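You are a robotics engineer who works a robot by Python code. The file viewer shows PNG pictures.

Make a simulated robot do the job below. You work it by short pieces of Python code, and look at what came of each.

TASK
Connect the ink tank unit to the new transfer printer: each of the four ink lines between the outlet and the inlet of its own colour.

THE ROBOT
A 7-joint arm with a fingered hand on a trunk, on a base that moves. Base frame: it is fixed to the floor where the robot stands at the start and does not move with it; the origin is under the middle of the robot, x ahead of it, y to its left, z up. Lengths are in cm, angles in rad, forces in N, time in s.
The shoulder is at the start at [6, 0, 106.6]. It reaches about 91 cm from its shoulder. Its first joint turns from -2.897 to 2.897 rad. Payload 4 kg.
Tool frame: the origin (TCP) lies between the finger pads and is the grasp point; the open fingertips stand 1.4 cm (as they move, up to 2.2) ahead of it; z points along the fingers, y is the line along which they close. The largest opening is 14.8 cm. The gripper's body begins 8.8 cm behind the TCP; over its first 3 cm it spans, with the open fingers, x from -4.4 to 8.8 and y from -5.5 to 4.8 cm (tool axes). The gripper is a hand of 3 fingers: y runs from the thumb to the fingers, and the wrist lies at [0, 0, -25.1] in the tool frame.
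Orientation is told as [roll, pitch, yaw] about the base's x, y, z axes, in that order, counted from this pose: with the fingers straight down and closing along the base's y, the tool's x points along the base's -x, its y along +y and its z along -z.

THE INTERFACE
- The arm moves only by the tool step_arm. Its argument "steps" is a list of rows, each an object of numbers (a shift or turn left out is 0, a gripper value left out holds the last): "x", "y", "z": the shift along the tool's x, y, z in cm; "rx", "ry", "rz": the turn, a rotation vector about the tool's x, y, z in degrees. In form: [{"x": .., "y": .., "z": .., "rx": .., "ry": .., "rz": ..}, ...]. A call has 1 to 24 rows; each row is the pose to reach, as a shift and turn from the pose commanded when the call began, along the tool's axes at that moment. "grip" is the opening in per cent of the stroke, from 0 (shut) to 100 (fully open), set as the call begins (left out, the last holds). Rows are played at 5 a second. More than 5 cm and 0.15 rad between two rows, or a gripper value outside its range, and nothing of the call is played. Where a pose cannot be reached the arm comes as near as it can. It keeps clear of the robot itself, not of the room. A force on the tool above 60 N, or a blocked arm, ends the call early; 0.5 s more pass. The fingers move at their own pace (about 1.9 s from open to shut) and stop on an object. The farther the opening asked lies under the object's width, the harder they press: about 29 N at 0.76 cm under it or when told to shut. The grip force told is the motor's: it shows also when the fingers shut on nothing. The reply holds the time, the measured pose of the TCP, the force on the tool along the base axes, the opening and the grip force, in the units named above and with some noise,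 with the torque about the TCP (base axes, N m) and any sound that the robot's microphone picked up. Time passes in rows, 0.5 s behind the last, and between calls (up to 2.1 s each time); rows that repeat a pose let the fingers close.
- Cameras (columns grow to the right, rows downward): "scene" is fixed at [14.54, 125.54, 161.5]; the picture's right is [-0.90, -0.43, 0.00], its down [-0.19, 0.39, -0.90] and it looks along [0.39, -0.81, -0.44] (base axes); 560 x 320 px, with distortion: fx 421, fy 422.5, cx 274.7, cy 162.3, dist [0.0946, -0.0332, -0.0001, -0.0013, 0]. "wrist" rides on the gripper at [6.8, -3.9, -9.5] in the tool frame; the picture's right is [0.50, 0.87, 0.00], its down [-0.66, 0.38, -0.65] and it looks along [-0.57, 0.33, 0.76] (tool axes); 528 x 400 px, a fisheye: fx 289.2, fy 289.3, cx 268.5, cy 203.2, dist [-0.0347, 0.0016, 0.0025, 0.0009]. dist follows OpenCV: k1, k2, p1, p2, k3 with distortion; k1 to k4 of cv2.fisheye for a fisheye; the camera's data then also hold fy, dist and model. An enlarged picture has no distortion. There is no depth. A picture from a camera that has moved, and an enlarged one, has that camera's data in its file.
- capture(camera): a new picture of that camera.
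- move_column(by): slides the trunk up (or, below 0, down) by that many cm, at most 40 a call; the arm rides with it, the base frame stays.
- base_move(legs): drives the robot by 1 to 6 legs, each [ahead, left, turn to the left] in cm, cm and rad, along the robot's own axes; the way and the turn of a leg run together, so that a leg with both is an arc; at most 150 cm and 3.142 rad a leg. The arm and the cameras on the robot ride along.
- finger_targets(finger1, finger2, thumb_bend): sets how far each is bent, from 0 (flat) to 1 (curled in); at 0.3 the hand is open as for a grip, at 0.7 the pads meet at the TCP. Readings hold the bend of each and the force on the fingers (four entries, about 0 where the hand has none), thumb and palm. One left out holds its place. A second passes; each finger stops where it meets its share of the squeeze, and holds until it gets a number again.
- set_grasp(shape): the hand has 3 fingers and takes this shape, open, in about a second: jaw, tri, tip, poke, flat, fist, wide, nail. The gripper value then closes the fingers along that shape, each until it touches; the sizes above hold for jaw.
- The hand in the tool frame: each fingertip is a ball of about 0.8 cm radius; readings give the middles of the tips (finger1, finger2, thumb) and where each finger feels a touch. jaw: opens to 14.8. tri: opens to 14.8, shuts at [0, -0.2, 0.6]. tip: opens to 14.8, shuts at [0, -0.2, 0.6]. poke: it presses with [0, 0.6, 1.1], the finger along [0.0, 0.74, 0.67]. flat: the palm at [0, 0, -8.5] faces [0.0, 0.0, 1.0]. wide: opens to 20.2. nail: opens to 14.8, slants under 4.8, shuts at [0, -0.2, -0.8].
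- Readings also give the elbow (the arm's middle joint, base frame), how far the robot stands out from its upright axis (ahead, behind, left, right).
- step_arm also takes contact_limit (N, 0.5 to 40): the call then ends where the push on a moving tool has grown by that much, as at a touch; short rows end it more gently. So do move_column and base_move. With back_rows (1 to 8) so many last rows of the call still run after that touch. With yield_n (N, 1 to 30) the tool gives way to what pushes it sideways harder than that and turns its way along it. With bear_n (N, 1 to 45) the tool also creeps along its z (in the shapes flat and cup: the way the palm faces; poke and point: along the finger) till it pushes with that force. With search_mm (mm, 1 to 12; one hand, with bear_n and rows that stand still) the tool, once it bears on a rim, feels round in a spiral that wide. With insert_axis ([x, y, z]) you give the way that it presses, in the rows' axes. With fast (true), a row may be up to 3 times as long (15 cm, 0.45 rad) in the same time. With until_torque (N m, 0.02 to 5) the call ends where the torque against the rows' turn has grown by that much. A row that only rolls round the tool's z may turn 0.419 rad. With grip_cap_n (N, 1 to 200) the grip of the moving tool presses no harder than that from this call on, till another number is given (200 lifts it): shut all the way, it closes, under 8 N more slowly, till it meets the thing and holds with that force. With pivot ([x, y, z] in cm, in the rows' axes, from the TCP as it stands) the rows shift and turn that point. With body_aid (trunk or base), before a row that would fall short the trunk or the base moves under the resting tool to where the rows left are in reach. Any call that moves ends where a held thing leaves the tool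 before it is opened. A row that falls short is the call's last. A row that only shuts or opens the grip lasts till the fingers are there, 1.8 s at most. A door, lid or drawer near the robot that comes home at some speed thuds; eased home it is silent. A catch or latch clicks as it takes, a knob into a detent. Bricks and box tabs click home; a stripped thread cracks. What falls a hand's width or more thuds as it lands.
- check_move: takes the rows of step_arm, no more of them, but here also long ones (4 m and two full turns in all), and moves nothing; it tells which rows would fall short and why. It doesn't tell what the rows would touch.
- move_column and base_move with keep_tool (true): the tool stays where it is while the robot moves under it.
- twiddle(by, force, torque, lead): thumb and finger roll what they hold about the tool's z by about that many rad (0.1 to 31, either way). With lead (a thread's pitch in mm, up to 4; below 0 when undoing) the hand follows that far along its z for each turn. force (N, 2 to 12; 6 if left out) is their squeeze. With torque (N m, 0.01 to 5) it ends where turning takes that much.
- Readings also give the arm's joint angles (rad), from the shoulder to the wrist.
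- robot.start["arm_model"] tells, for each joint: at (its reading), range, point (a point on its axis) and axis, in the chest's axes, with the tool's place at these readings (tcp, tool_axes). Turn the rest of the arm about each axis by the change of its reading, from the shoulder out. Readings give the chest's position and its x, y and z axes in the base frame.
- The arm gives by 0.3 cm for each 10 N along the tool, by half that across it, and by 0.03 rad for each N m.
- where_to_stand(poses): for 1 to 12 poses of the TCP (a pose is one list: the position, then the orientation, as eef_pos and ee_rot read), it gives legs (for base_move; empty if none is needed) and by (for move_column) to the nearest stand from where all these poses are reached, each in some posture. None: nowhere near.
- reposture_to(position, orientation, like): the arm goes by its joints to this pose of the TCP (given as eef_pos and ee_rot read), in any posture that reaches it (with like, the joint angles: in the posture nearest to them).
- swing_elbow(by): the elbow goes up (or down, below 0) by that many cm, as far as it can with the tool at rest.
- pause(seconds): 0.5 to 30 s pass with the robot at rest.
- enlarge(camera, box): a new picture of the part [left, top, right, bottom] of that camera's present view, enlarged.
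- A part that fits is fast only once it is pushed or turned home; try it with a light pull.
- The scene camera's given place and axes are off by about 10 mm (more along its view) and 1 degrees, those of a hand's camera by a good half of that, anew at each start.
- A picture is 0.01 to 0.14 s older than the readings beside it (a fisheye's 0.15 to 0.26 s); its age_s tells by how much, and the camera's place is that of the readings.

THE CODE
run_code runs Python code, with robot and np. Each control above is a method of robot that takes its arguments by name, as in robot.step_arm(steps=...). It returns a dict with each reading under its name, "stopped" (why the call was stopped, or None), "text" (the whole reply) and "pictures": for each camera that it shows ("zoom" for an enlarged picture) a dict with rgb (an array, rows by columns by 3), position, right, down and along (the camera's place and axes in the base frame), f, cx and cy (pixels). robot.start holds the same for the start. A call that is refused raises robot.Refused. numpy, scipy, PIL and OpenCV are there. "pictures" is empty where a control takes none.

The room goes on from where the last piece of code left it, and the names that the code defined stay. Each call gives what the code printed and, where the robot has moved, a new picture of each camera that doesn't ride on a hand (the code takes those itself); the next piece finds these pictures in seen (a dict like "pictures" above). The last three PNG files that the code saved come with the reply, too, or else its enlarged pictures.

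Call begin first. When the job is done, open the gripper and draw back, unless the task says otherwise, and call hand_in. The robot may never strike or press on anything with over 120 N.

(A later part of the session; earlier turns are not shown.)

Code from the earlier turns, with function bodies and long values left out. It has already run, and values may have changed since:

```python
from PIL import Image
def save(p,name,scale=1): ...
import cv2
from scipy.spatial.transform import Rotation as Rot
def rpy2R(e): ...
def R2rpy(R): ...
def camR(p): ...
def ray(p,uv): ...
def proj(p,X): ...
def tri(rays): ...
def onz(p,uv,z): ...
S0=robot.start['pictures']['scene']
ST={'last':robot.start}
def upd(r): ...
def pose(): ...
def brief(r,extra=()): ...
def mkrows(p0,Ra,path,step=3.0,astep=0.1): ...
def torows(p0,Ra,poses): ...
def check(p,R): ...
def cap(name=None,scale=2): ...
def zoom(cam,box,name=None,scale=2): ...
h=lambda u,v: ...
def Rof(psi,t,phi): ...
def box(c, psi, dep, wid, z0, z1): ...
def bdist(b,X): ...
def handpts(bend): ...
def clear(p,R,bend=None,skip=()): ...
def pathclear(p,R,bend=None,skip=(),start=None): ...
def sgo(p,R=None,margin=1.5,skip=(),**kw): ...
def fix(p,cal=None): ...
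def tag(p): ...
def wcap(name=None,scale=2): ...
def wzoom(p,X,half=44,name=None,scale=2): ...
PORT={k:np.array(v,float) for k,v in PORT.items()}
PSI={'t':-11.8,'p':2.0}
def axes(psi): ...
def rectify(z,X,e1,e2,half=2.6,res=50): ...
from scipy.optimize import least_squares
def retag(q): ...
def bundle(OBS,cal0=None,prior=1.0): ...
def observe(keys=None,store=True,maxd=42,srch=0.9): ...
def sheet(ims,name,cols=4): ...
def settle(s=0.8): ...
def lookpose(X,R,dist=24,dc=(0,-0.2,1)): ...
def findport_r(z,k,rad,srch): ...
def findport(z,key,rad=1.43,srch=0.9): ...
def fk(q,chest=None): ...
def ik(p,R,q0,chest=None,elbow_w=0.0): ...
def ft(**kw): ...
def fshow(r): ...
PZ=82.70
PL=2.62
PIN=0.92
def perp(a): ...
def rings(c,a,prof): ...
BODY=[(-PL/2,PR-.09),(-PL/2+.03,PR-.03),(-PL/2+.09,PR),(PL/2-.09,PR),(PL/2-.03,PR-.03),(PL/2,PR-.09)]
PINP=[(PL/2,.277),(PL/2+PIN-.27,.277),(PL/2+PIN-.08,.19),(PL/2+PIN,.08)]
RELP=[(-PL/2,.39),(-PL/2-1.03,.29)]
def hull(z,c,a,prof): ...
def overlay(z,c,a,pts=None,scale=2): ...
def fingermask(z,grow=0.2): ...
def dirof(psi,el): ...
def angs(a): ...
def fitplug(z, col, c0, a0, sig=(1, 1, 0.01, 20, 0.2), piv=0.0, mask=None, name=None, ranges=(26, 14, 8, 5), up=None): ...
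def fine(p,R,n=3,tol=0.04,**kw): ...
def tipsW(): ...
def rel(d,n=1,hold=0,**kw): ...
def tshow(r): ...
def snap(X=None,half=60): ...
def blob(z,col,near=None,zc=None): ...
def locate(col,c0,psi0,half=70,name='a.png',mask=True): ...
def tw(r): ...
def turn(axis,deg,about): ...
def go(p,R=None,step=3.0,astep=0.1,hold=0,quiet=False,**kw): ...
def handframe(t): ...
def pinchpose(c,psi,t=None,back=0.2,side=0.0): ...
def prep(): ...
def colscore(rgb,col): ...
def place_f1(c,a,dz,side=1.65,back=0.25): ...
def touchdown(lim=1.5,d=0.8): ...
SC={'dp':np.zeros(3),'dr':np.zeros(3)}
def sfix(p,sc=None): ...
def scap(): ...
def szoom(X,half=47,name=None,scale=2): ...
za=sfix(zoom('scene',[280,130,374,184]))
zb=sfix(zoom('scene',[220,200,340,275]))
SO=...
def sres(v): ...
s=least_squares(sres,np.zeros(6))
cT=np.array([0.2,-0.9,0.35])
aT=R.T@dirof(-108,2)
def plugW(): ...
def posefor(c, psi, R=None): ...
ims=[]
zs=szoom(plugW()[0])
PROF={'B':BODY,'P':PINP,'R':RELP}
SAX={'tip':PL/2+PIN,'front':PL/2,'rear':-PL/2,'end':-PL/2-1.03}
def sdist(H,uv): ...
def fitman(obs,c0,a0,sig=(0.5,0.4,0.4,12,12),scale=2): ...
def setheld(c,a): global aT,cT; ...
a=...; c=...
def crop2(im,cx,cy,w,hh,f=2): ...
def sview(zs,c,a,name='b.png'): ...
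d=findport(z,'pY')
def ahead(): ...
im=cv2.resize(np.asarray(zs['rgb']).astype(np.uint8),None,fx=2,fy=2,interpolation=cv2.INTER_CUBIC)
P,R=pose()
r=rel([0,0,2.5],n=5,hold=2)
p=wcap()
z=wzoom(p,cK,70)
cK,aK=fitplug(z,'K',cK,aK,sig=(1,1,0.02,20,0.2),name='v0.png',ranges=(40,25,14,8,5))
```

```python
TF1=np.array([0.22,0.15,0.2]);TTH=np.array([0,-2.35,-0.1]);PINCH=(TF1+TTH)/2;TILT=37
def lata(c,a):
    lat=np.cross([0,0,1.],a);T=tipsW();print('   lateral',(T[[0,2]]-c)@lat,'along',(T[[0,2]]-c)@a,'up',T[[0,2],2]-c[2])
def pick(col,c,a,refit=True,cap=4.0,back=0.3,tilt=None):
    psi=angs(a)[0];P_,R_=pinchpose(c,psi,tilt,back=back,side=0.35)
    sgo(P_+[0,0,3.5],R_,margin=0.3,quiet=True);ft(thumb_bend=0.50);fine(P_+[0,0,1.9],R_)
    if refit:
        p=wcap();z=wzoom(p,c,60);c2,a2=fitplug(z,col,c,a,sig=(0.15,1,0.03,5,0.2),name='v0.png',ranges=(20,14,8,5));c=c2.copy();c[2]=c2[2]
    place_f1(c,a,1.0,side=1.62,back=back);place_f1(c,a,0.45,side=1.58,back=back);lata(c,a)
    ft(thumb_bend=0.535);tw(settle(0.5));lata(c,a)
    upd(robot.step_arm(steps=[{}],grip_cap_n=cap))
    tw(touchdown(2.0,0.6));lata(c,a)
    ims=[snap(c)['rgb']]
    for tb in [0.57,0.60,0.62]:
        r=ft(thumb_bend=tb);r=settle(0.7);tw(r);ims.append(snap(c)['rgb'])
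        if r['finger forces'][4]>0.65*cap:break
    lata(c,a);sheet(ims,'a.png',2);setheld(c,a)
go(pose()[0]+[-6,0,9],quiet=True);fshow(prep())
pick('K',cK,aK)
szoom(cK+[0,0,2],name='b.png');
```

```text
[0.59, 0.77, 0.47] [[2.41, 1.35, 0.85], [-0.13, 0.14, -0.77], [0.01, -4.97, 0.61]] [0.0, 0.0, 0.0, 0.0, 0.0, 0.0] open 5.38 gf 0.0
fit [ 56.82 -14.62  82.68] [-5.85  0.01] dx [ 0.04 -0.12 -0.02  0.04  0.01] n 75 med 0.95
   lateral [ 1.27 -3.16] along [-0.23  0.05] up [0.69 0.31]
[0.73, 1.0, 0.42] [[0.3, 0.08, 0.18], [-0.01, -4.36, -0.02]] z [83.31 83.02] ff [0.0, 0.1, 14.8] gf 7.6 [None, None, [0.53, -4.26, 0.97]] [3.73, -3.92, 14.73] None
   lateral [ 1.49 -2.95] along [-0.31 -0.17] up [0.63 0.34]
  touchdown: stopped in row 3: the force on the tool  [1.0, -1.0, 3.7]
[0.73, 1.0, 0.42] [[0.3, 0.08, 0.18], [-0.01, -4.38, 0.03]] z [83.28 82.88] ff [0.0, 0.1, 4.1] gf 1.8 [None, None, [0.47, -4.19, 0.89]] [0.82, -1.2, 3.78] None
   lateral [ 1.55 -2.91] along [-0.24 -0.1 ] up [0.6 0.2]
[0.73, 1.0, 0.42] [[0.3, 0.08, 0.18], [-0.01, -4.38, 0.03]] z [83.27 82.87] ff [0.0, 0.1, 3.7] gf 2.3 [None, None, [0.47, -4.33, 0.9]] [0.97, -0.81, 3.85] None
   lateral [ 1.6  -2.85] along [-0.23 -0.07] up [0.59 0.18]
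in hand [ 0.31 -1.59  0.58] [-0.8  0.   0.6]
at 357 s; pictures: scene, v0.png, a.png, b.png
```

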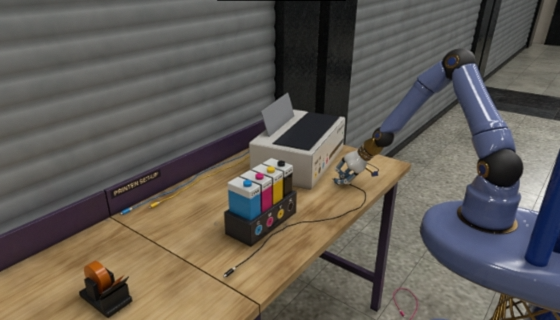

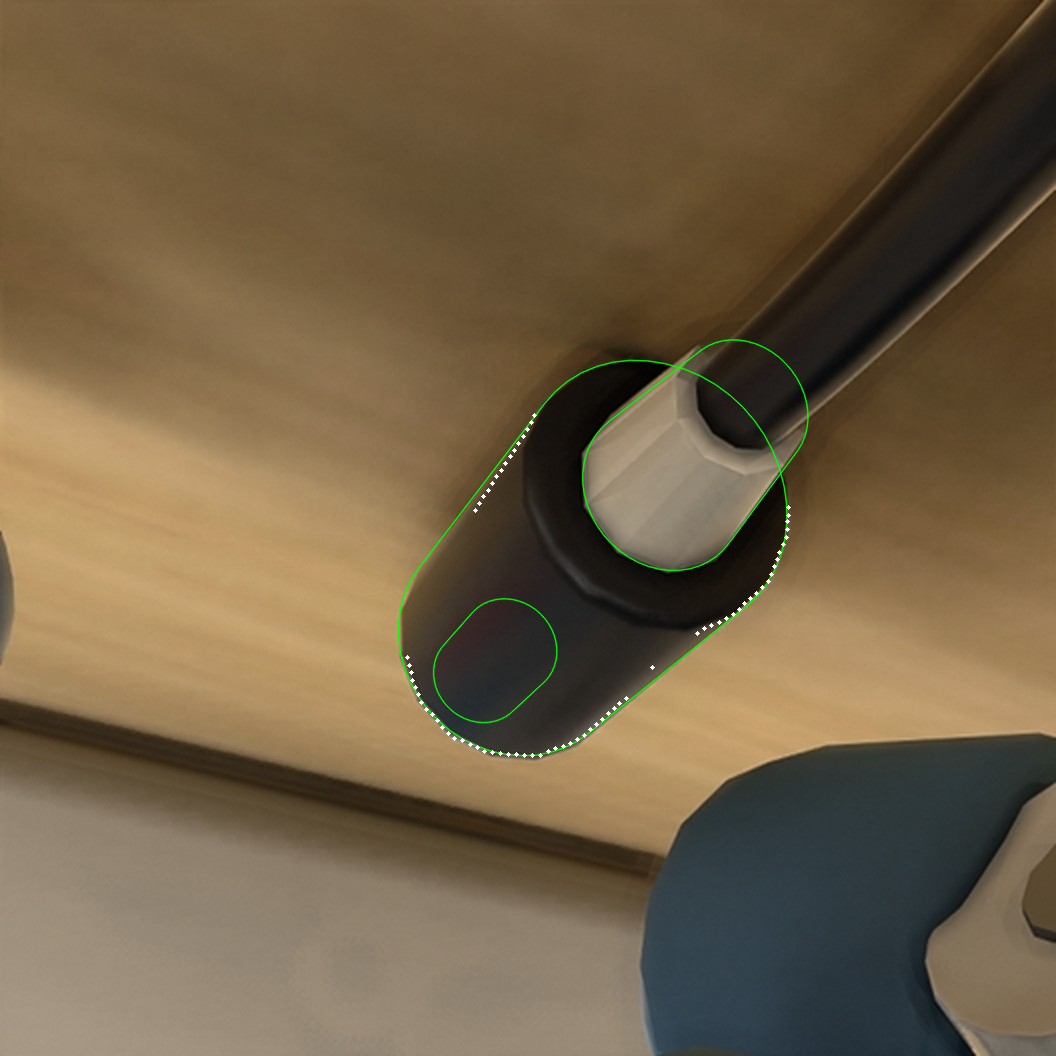

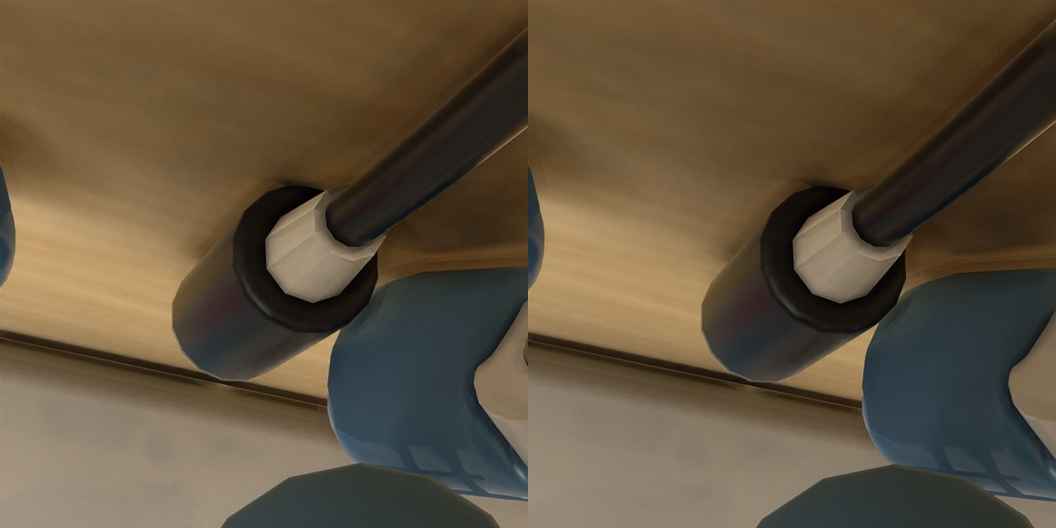

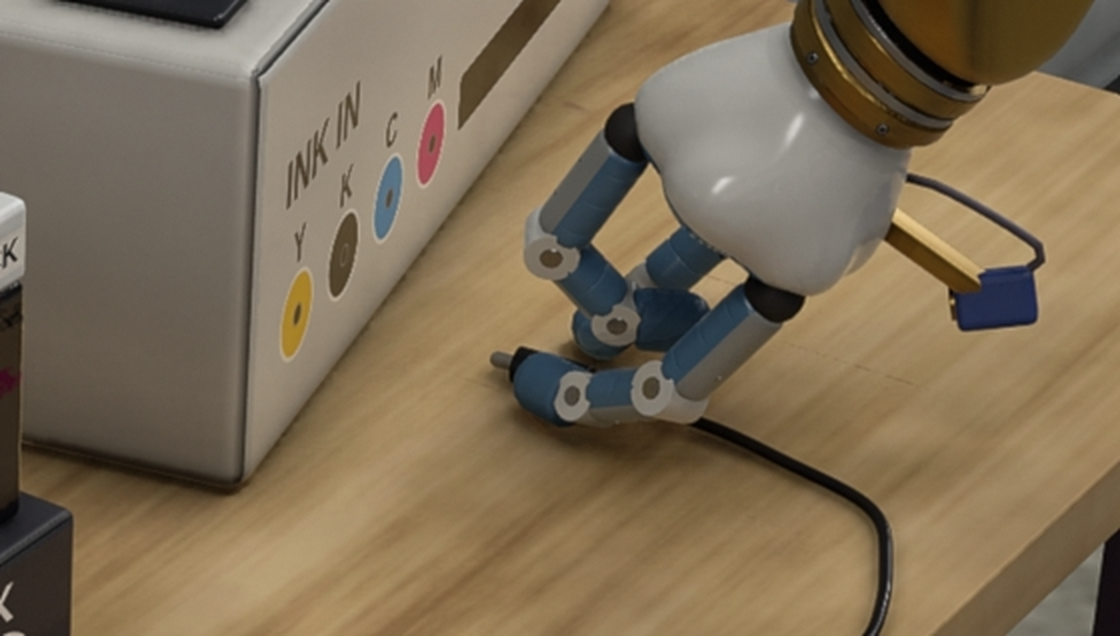

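```python
def setcap(n): return upd(robot.step_arm(steps=[{}],grip_cap_n=n))
def prep():
    setcap(200);upd(robot.set_grasp(shape='tip'));upd(robot.step_arm(steps=[{}]*6,grip=40))
    ft(finger2=1.0);settle(0.8);ft(finger1=0.73,thumb_bend=0.50);r=settle(0.8);return r
def pick(col,c,a,refit=True,cap=4.0,back=0.3,tilt=None):
    psi=angs(a)[0];P_,R_=pinchpose(c,psi,tilt,back=back,side=0.35)
    sgo(P_+[0,0,3.5],R_,margin=0.3,quiet=True);fine(P_+[0,0,1.9],R_)
    th=ST['last']['fingertips'][2];assert -3.85<th[1]<-3.2,th
    if refit:
        p=wcap();z=wzoom(p,c,60);c2,a2=fitplug(z,col,c,a,sig=(0.15,1,0.03,5,0.2),name='v0.png',ranges=(20,14,8,5));c=c2.copy()
    place_f1(c,a,1.1,side=1.62,back=back);place_f1(c,a,0.65,side=1.58,back=back);lata(c,a)
    ft(thumb_bend=0.535);tw(settle(0.5));lata(c,a)
    tw(touchdown(2.0,0.9));lata(c,a)
    setcap(cap)
    ims=[snap(c)['rgb']]
    for tb in [0.57,0.60,0.62,0.62,0.63]:
        r=ft(thumb_bend=tb);r=settle(0.7);tw(r)
        if min(r['finger forces'][4],r['finger forces'][0])>0.6*cap:break
    ims.append(snap(c)['rgb'])
    lata(c,a);sheet(ims,'a.png',2);setheld(c,a)
rel([0,0,2],n=4);go(pose()[0]+[-6,0,8],quiet=True);fshow(prep())
pick('K',cK,aK)
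szoom(cK+[0,0,2],name='b.png');
```

```text
[0.73, 1.0, 0.42] [[0.26, 0.16, 0.23], [1.79, -1.02, -4.65], [0.01, -3.6, 0.12]] [0.1, 0.0, 0.1, 0.0, 0.0, 0.0] open 2.24 gf 0.1
fit [ 56.91 -14.68  82.7 ] [-6.    0.02] dx [ 0.13 -0.06 -0.    0.19  0.02] n 75 med 1.15
   lateral [ 1.72 -2.03] along [-0.38 -0.26] up [0.72 0.37]
[0.73, 1.0, 0.54] [[0.26, 0.16, 0.23], [0.02, -2.99, -0.01]] z [83.42 83.26] ff [0.0, 0.1, 0.0] gf 0.0 None [-0.06, 0.38, -0.62] None
   lateral [ 1.72 -1.44] along [-0.37 -0.34] up [0.72 0.56]
  touchdown: stopped in row 10: the force on the tool [0.2, 0.1, 1.1]
[0.73, 1.0, 0.54] [[0.26, 0.16, 0.23], [0.03, -3.05, -0.16]] z [83.02 82.96] ff [0.0, 0.0, 0.0] gf 0.1 None [0.5, -0.37, 0.08] None
   lateral [ 1.71 -1.53] along [-0.38 -0.44] up [0.32 0.26]
[0.73, 1.0, 0.56] [[0.26, 0.16, 0.23], [-0.01, -2.26, -0.53]] z [83.   83.38] ff [0.1, 0.0, 0.2] gf 0.1 None [-0.24, 0.29, 0.25] None
[0.73, 1.0, 0.59] [[0.24, 0.27, 0.22], [0.04, -1.92, -0.52]] z [83.04 83.4 ] ff [3.3, 0.0, 3.6] gf 4.3 [[0.28, -0.28, 0.33], None, [0.35, -1.57, 0.29]] [-0.04, -0.12, 0.09] None
   lateral [ 1.81 -0.47] along [-0.37 -0.66] up [0.34 0.7 ]
in hand [-0.03 -1.57  0.49] [-0.8  0.   0.6]
at 384 s; pictures: scene, v0.png, a.png, b.png
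```

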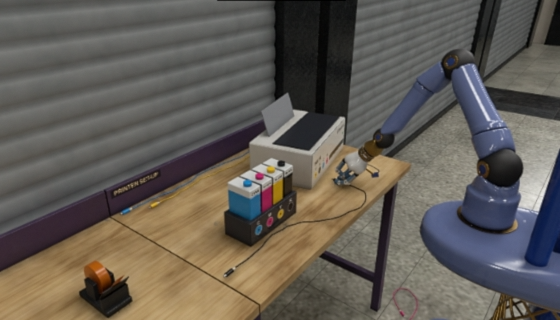

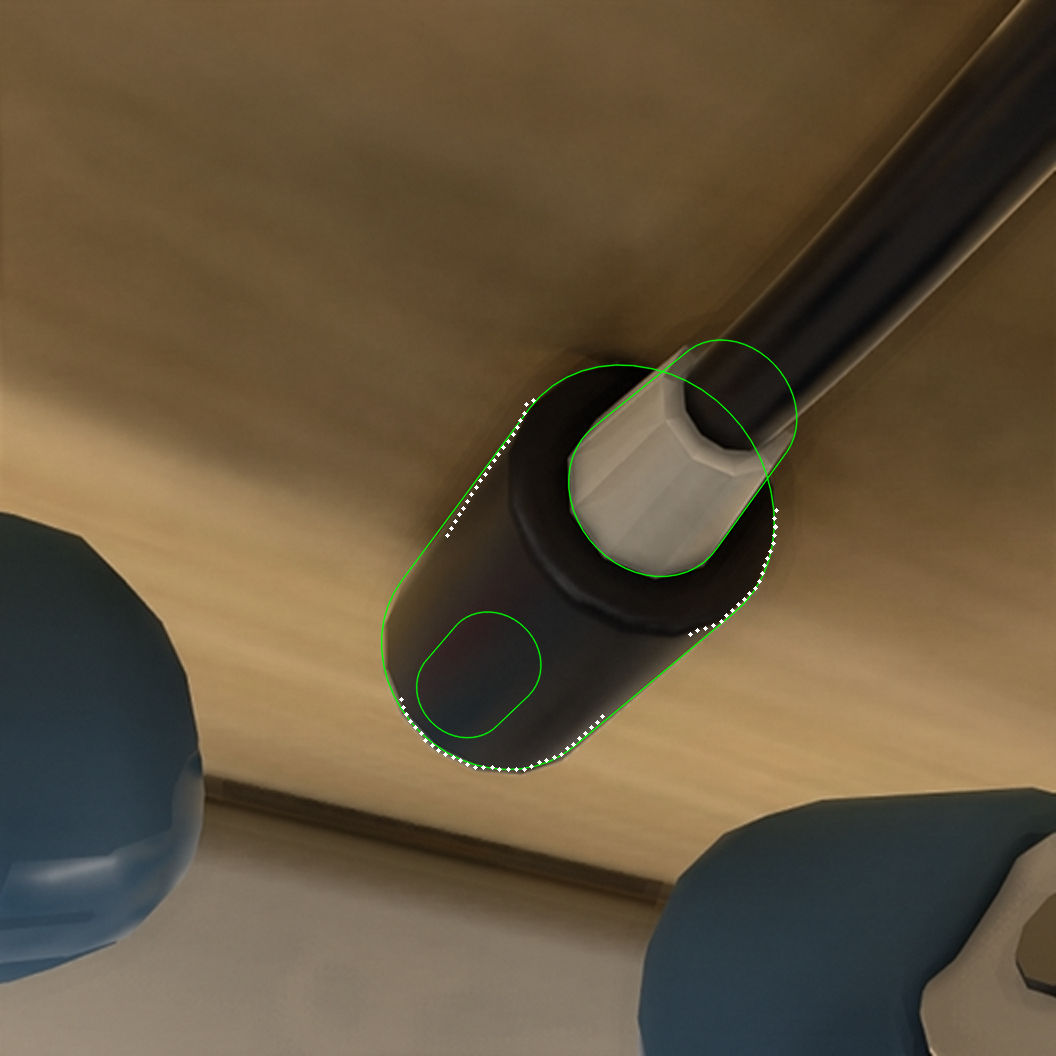

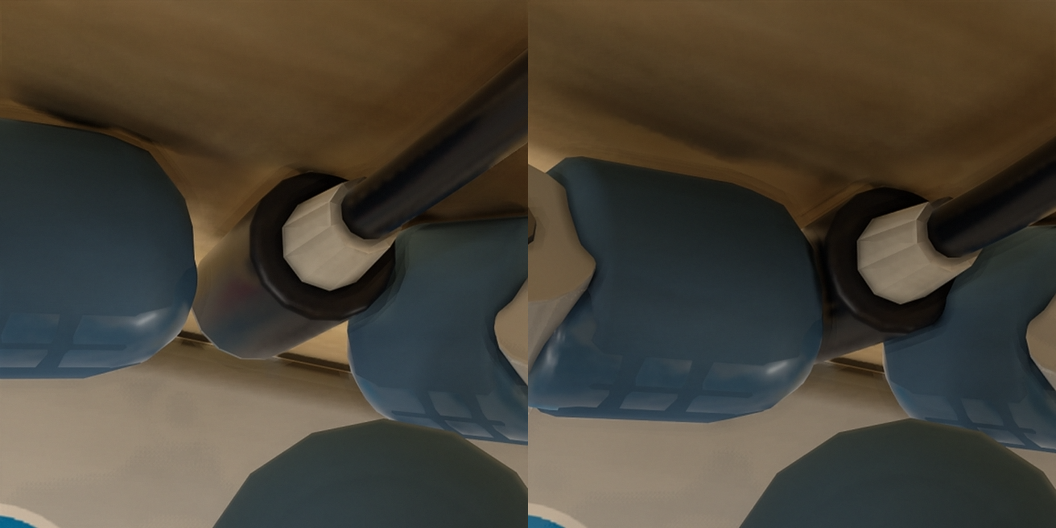

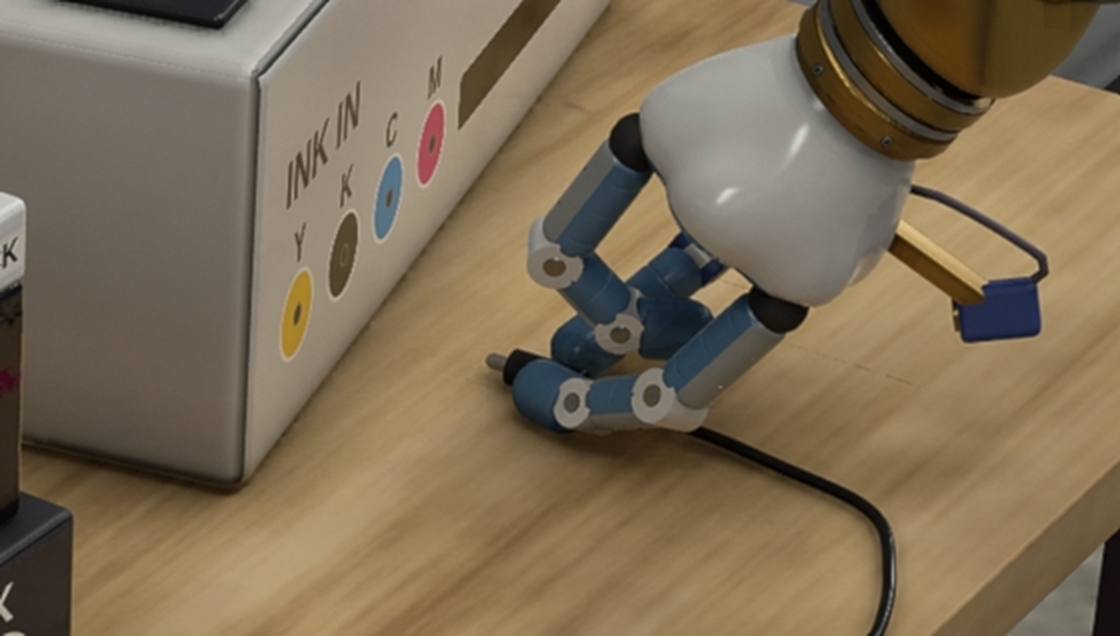

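```python
cT=cT+np.array([0,0.5,0]);aT=pose()[1].T@dirof(-10,0)
tw(rel([0,0,1.0],n=4,hold=1))
n_,l_,u_=axes(PSI['p'])
r=sgo(*posefor(PORT['pK']-n_*(2.23+2.0),PSI['p']),step=1.0,margin=0.3,quiet=True);tw(settle(1.0));print(ahead())
def views(key=None):
    global z,zs
    c,a=plugW();z=snap(c,56);Image.fromarray(overlay(z,c,a)).save('v0.png');zs=szoom(c+a);Image.fromarray(overlay(zs,c,a)).save('b.png')
views()
```

```text
[0.73, 1.0, 0.59] [[0.24, 0.27, 0.22], [0.04, -1.92, -0.52]] z [84.04 84.4 ] ff [3.3, 0.0, 3.4] gf 3.3 [[0.28, -0.31, 0.36], None, [0.34, -1.49, 0.27]] None None
[0.73, 1.0, 0.59] [[0.24, 0.27, 0.22], [0.04, -1.92, -0.52]] z [86.91 87.27] ff [3.2, 0.1, 3.2] gf 3.0 [[0.36, -0.32, 0.26], None, [0.36, -1.5, 0.31]] [0.19, 0.14, -0.06] None
(0.98, 17)
at 388 s; pictures: scene, v0.png, b.png
```

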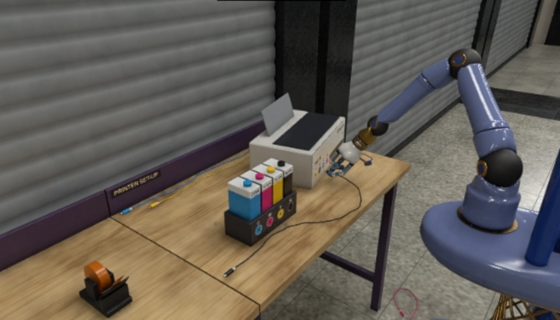

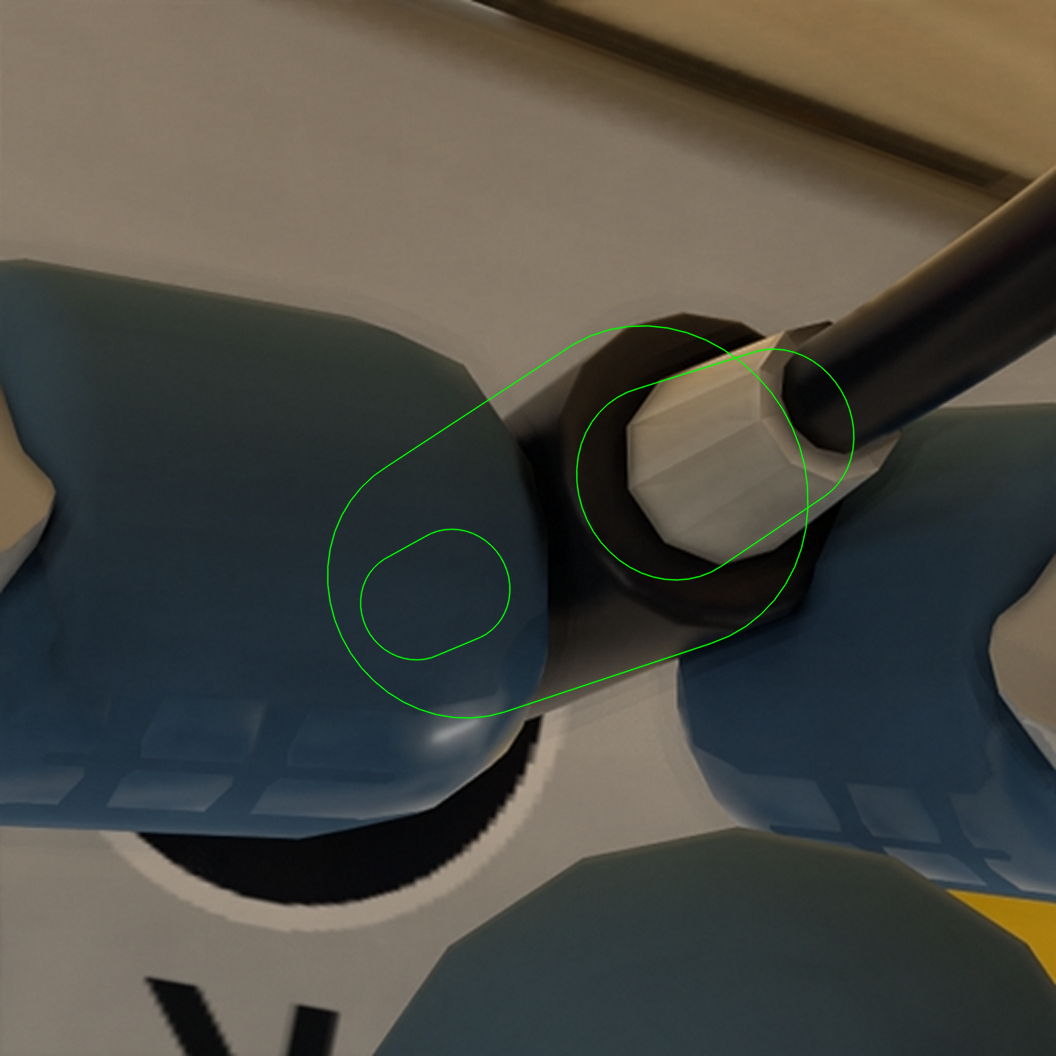

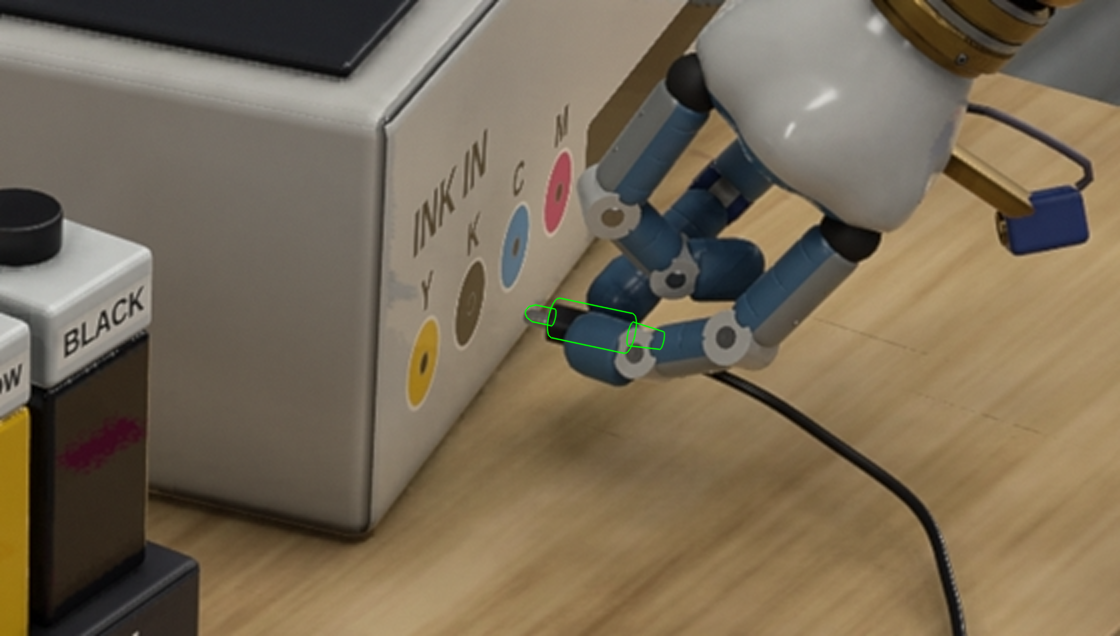

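```python
c,a=fitman([(z,'R',[(628,425),(628,475),(657,545),(722,563),(780,551),(878,468),(899,436),(831,322),(785,332),(665,378)],2),
(z,'B',[(630,323),(685,313),(745,323),(577,368),(540,393),(510,415),(600,690),(675,661),(545,712)],2),(zs,'tip',(527,316),1.5)],*plugW())
setheld(c,a);Image.fromarray(overlay(z,c,a)).save('v0.png');sview(zs,c,a)
def onface(zz,uv,key,scale=2):
    o,d=ray(zz,(np.array(uv,float)+.5)/scale-.5);n=axes(PSI[key[0]])[0];return o+d*((PORT[key]-o)@n)/(d@n)
print('scene K hole offset',onface(zs,(470,304),'pK')-PORT['pK'])
ring=np.array([onface(z,uv,'pK') for uv in [(140,835),(220,887),(310,904),(400,888),(480,838),(530,765),(540,725)]])
s=least_squares(lambda v:np.linalg.norm(ring-(PORT['pK']+v[0]*l_+v[1]*u_),axis=1)-1.42,[0,0]);print('wrist ring offset (left, up)',s.x,s.fun)
p=wcap('w.png')
```

```text
fit [ 59.34 -12.32  86.59] [3.34 1.34] dx [-0.12 -0.19 -0.06 -1.72  0.89] rms 0.79 sd [0.07 0.03 0.02 0.9  0.71]
in hand [ 0.11 -0.88  0.5 ] [-0.81 -0.04  0.58]
scene K hole offset [-0.    0.1   0.01]
wrist ring offset (left, up) [0.02 0.07] [ 0.    0.   -0.01 -0.01  0.01  0.01 -0.01]
at 388 s; pictures: v0.png, b.png, w.png
```

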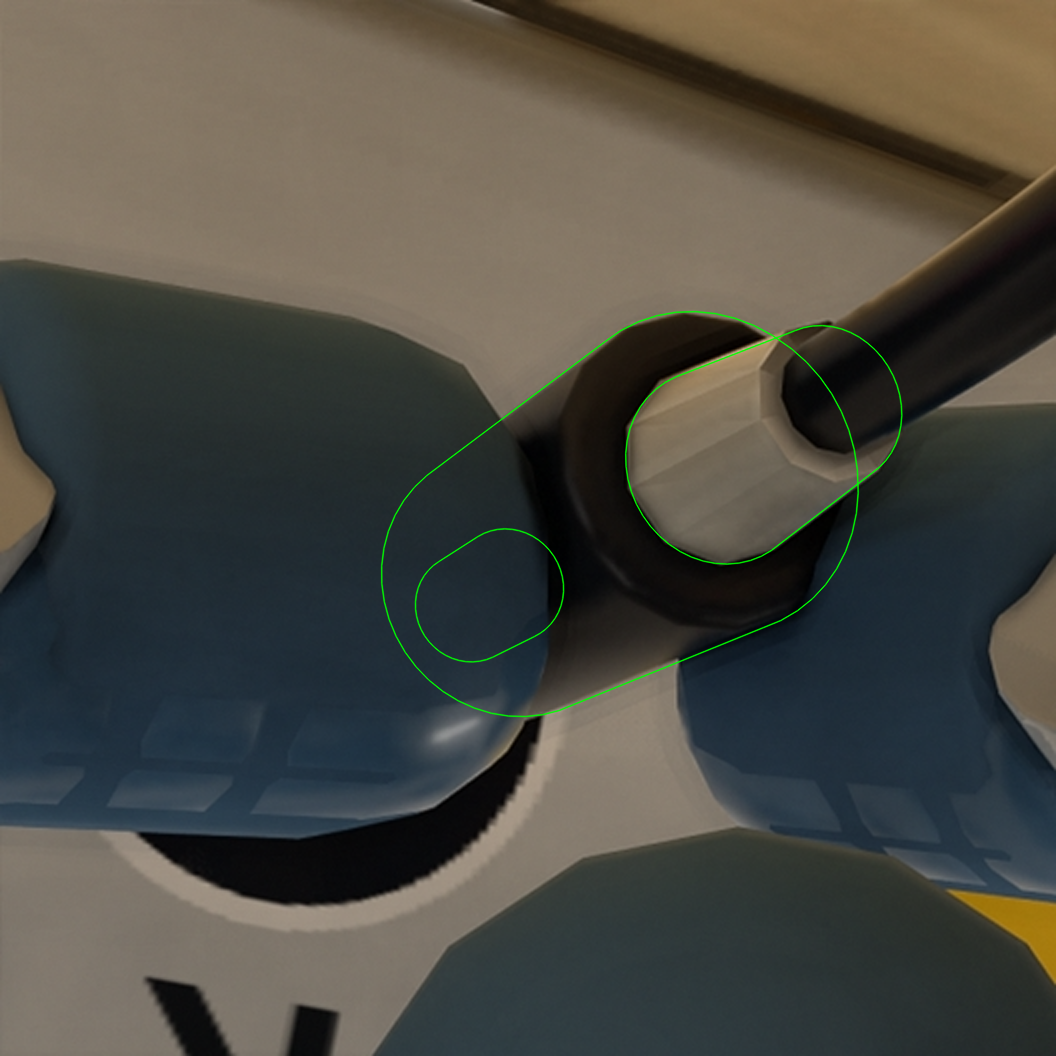

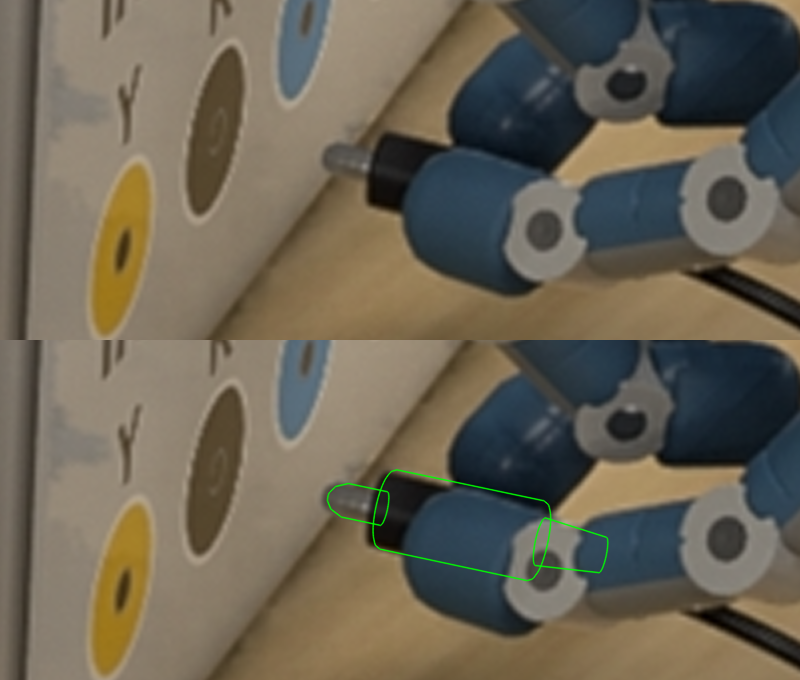

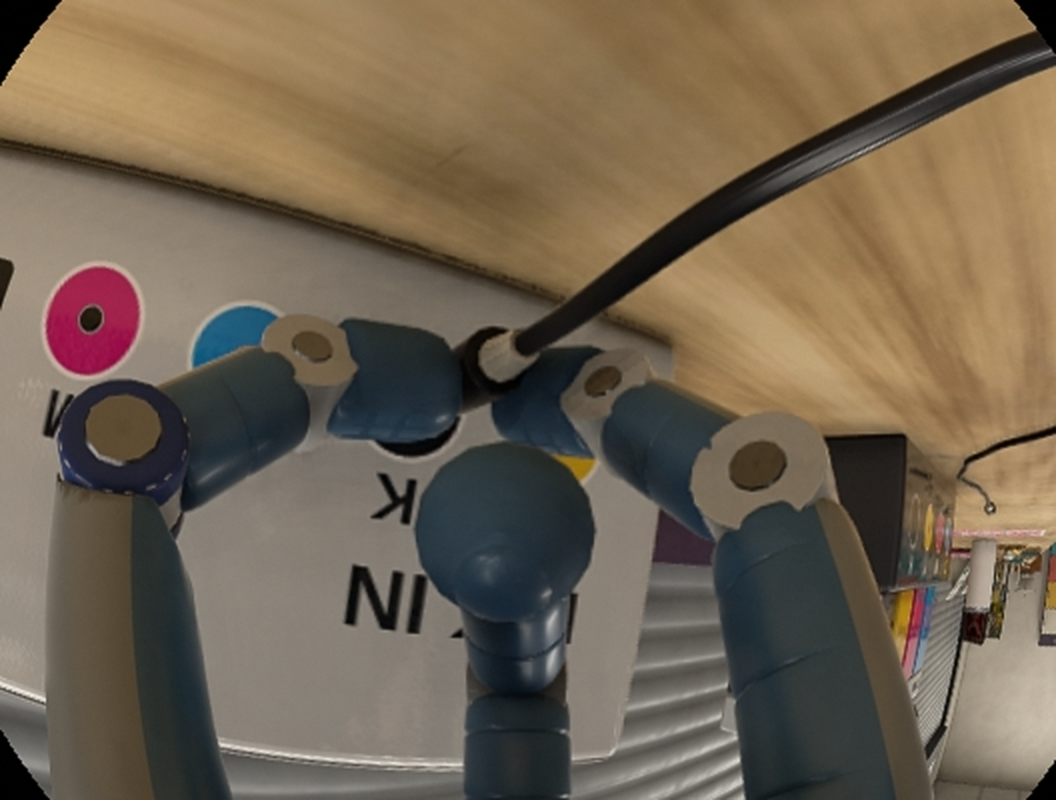

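```python
H=PORT['pK']+0.03*l_+0.04*u_;KEY='pK'
def tiprel():
    c,a=plugW();n,l,u=axes(PSI[KEY[0]]);d=c+a*2.23-H;return np.array([d@n,d@l,d@u])
def frel(r):
    n,l,u=axes(PSI[KEY[0]]);F=np.array(r.get('mean force') or r['ft_force']);return np.array([F@n,F@l,F@u])
def iw(r): print('tip',tiprel(),'F',frel(r),'ff',[r['finger forces'][i] for i in (0,1,4)],np.array(r['fingertips'])[[0,2]].tolist(),r['stopped'] and r['stopped'][:60],[s for s in r['text'].split('\n') if 'sound' in s or 'heard' in s or 'click' in s])
fine(*posefor(H-n_*(2.23+0.4),PSI['p']),tol=0.02);iw(settle(0.5))
r=rel(n_*0.8,n=8,hold=2,contact_limit=3.0);iw(r);iw(settle(0.5))
zs=szoom(H);sview(zs,*plugW())
```

```text
tip [-0.36  0.17  0.02] F [-0.05  0.   -0.07] ff [3.1, 0.0, 3.2] [[0.24, 0.27, 0.22], [0.04, -1.92, -0.52]] None []
tip [ 0.62 -0.08  0.09] F [ 0.08 -0.8   0.1 ] ff [0.1, 0.0, 0.0] [[0.16, 0.13, 0.26], [-0.02, -1.55, -0.43]] stopped in row 9: the held thing left the tool; the commande []
tip [ 0.61 -0.08  0.09] F [-0.25 -0.39 -0.13] ff [0.0, 0.1, 0.0] [[0.16, 0.13, 0.26], [-0.02, -1.55, -0.43]] None []
at 393 s; pictures: scene, b.png
```

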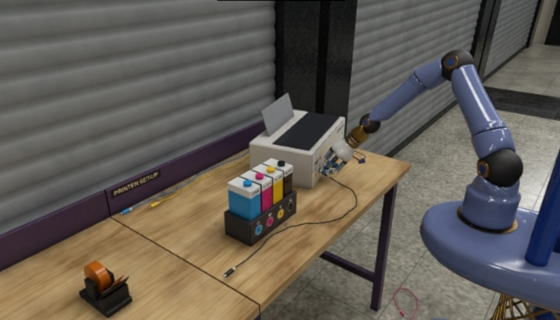

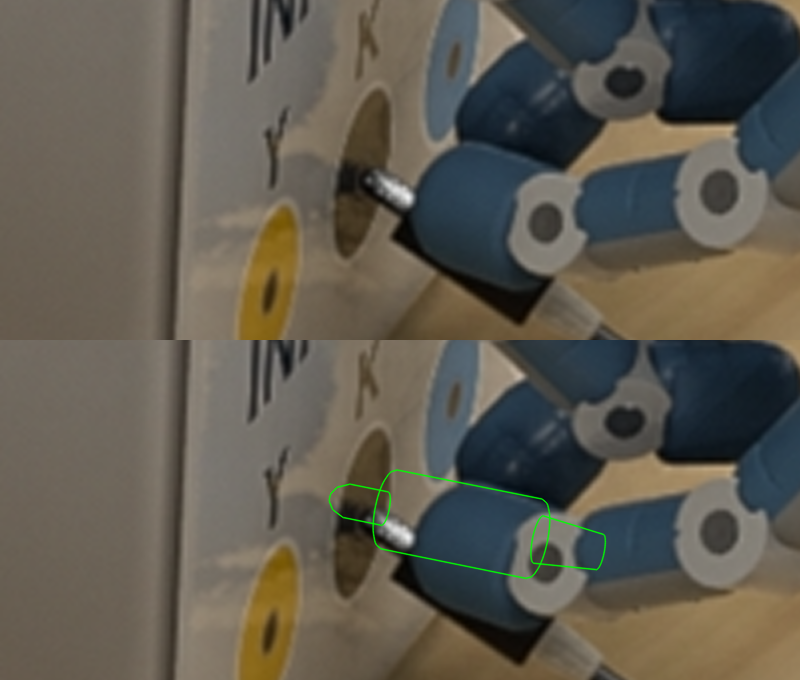

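```python
print(r['text']);z=snap(H-n_*2,70);save(z,'v0.png',2);save(szoom(H-n_*2),'b.png',2)
```

```text
time_s: 392.8
eef_pos: [61.67, -11.65, 87.32]
ee_rot: [0.193, -0.619, -0.042]
ft_force: [0.1, -0.8, 0.1]
torque: [-0.04, 0.0, -0.03]
opening: 0.37
gripper_force: 0.1
shape: fingers
bend: [0.73, 1.0, 0.6]
finger forces: [0.1, 0.0, 0.0, 0.1, 0.0, 0.0]
fingertips: [[0.16, 0.13, 0.26], [1.79, -1.02, -4.65], [-0.02, -1.55, -0.43]]
joint angles: [0.897, 0.737, 0.679, 1.915, -0.11, 0.108, -1.955]
elbow: [23.34, -17.87, 129.26]
joints allow a turn about the tool's z of: [6.283, -2.094]
trunk travel left (down, up): [-49.9, 9.1]
robot x, y, heading: [-0.1, -0.13, 0.004]
stands out: [62.9, 28.5, 31.8, 26.1]
chest position: [0.09, 0.0, 106.49]
chest axes: [[1.0, 0.0, -0.0001], [0.0, 1.0, 0.0], [0.0001, 0.0, 1.0]]
stopped in row 9: the held thing left the tool; the commanded pose is now the measured one
at 393 s; pictures: v0.png, b.png
```

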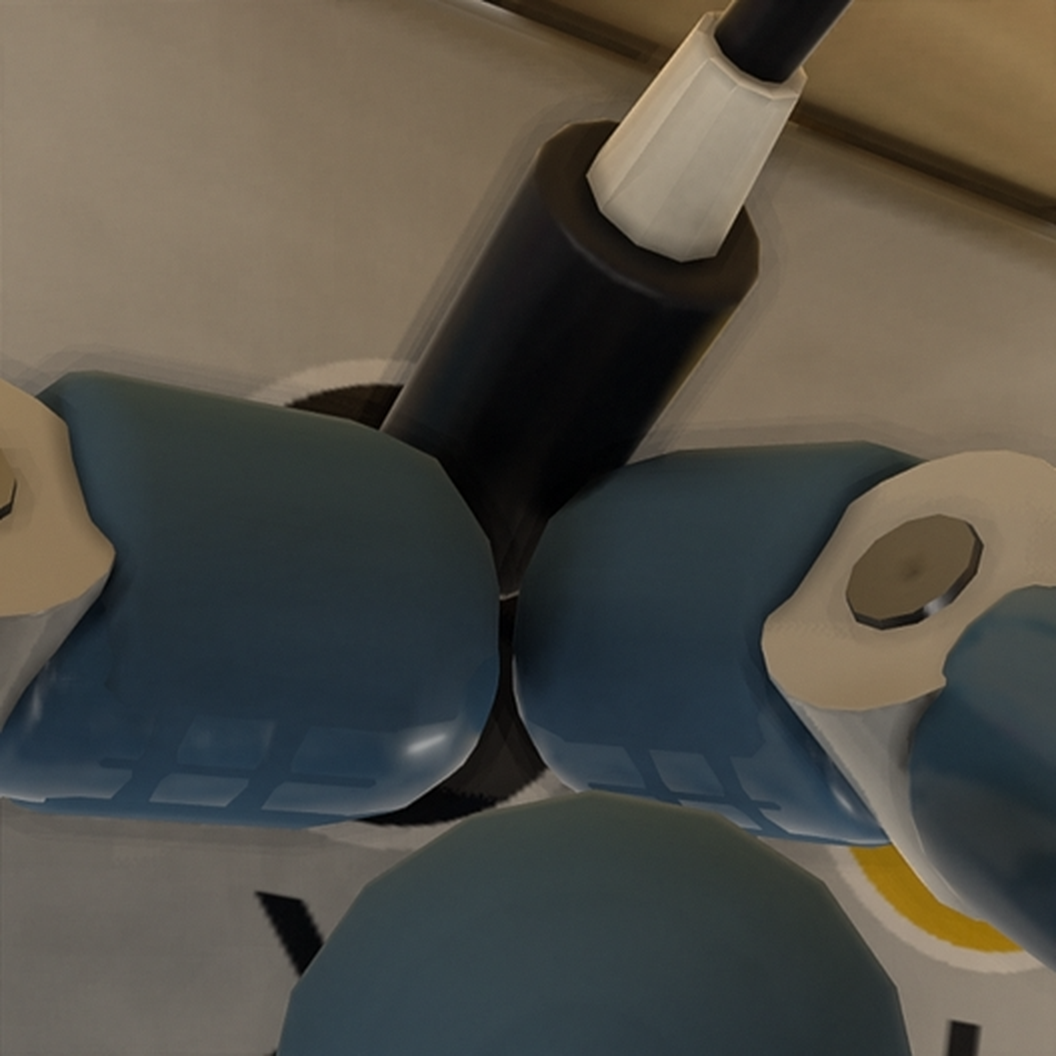

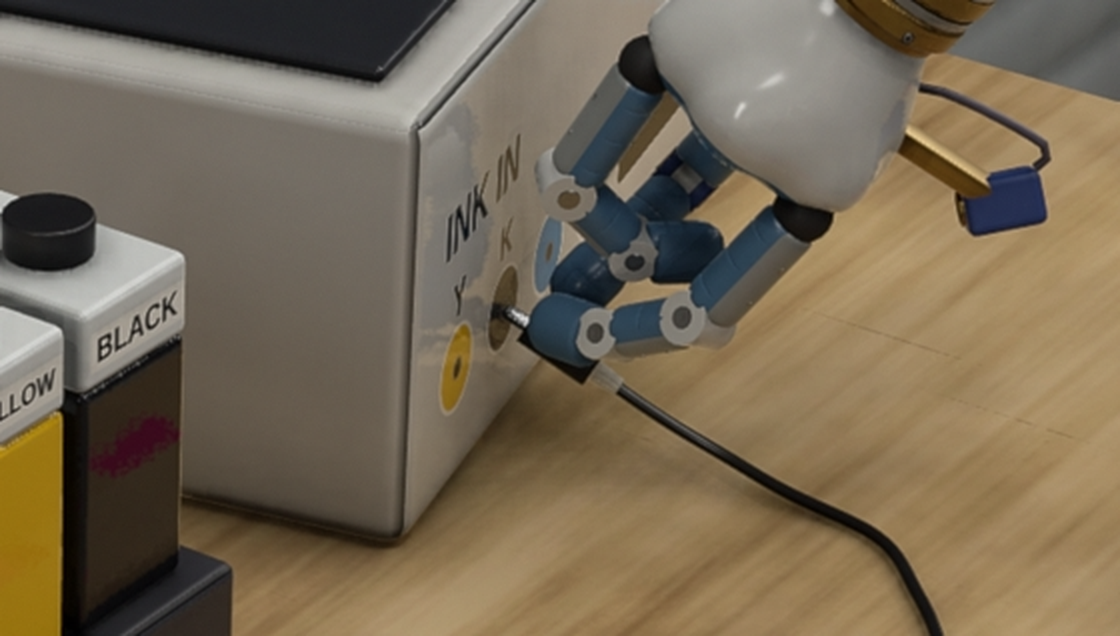

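```python
rel([-0.3,0,1.2],n=4);r=rel([-6,0,4],n=6);settle()
c0=H-dirof(PSI['p'],22)*2.15;a0=dirof(PSI['p'],22)
z=snap(c0,56);zs=szoom(c0);Image.fromarray(overlay(z,c0,a0)).save('v0.png');sview(zs,c0,a0)
for t in (75,65):
    R_=Rof(PSI['p'],t,-90);P_=c0-0.4*a0-R_@np.array([0,0,0.6]);print(clear(P_,R_,[.6,.6,.6]))
    for q0 in ([0.3,0,0,2,0,-1,0],[0.3,0,0,2,2.5,1,0],[0.3,0,0,2,-2.5,1,0],[0.8,.7,.7,2,0,-.5,-2.5],[0.3,0,0,2,0,-1,2.5]):
        q,e,pts=ik(P_,R_,np.array(q0,float));print(t,q,round(e,3),pts[3])
```

```text
(0.76, 'table', 8)
75 [-0.51  1.38 -0.97  2.22 -0.1  -1.57 -2.18] 0.0 [ 36.78  13.58 110.94]
75 [0.42 0.9  0.01 2.22 2.7  1.29 0.  ] 0.0 [ 32.29 -11.56 124.57]
75 [ 1.62  2.01  1.42  2.2  -2.81  0.67 -2.28] 2.864 [  8.3  -30.38  91.73]
75 [ 0.18  0.92 -0.24  2.22 -0.4  -1.37 -2.95] 0.0 [ 34.46  -5.94 124.01]
75 [ 0.66  0.93  0.27  2.22 -0.47 -1.2   2.95] 0.0 [ 29.56 -17.13 123.89]
(0.97, 'printer', 17)
65 [-0.46  1.17 -0.96  2.22 -0.38 -1.36 -2.26] 0.0 [ 35.87  11.5  117.78]
65 [ 0.37  0.77 -0.02  2.22  2.69  1.01  0.08] 0.0 [ 30.41  -9.63 128.  ]
65 [ 1.52  1.85  1.4   2.22 -2.81  0.82 -2.08] 0.001 [ 11.39 -31.91  96.5 ]
65 [ 0.23  0.78 -0.17  2.22 -0.46 -1.05 -2.95] 0.0 [ 31.56  -6.65 127.79]
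65 [ 0.7   0.81  0.34  2.22 -0.41 -0.91  2.95] 0.0 [ 27.37 -16.36 127.14]
at 397 s; pictures: scene, v0.png, b.png
```

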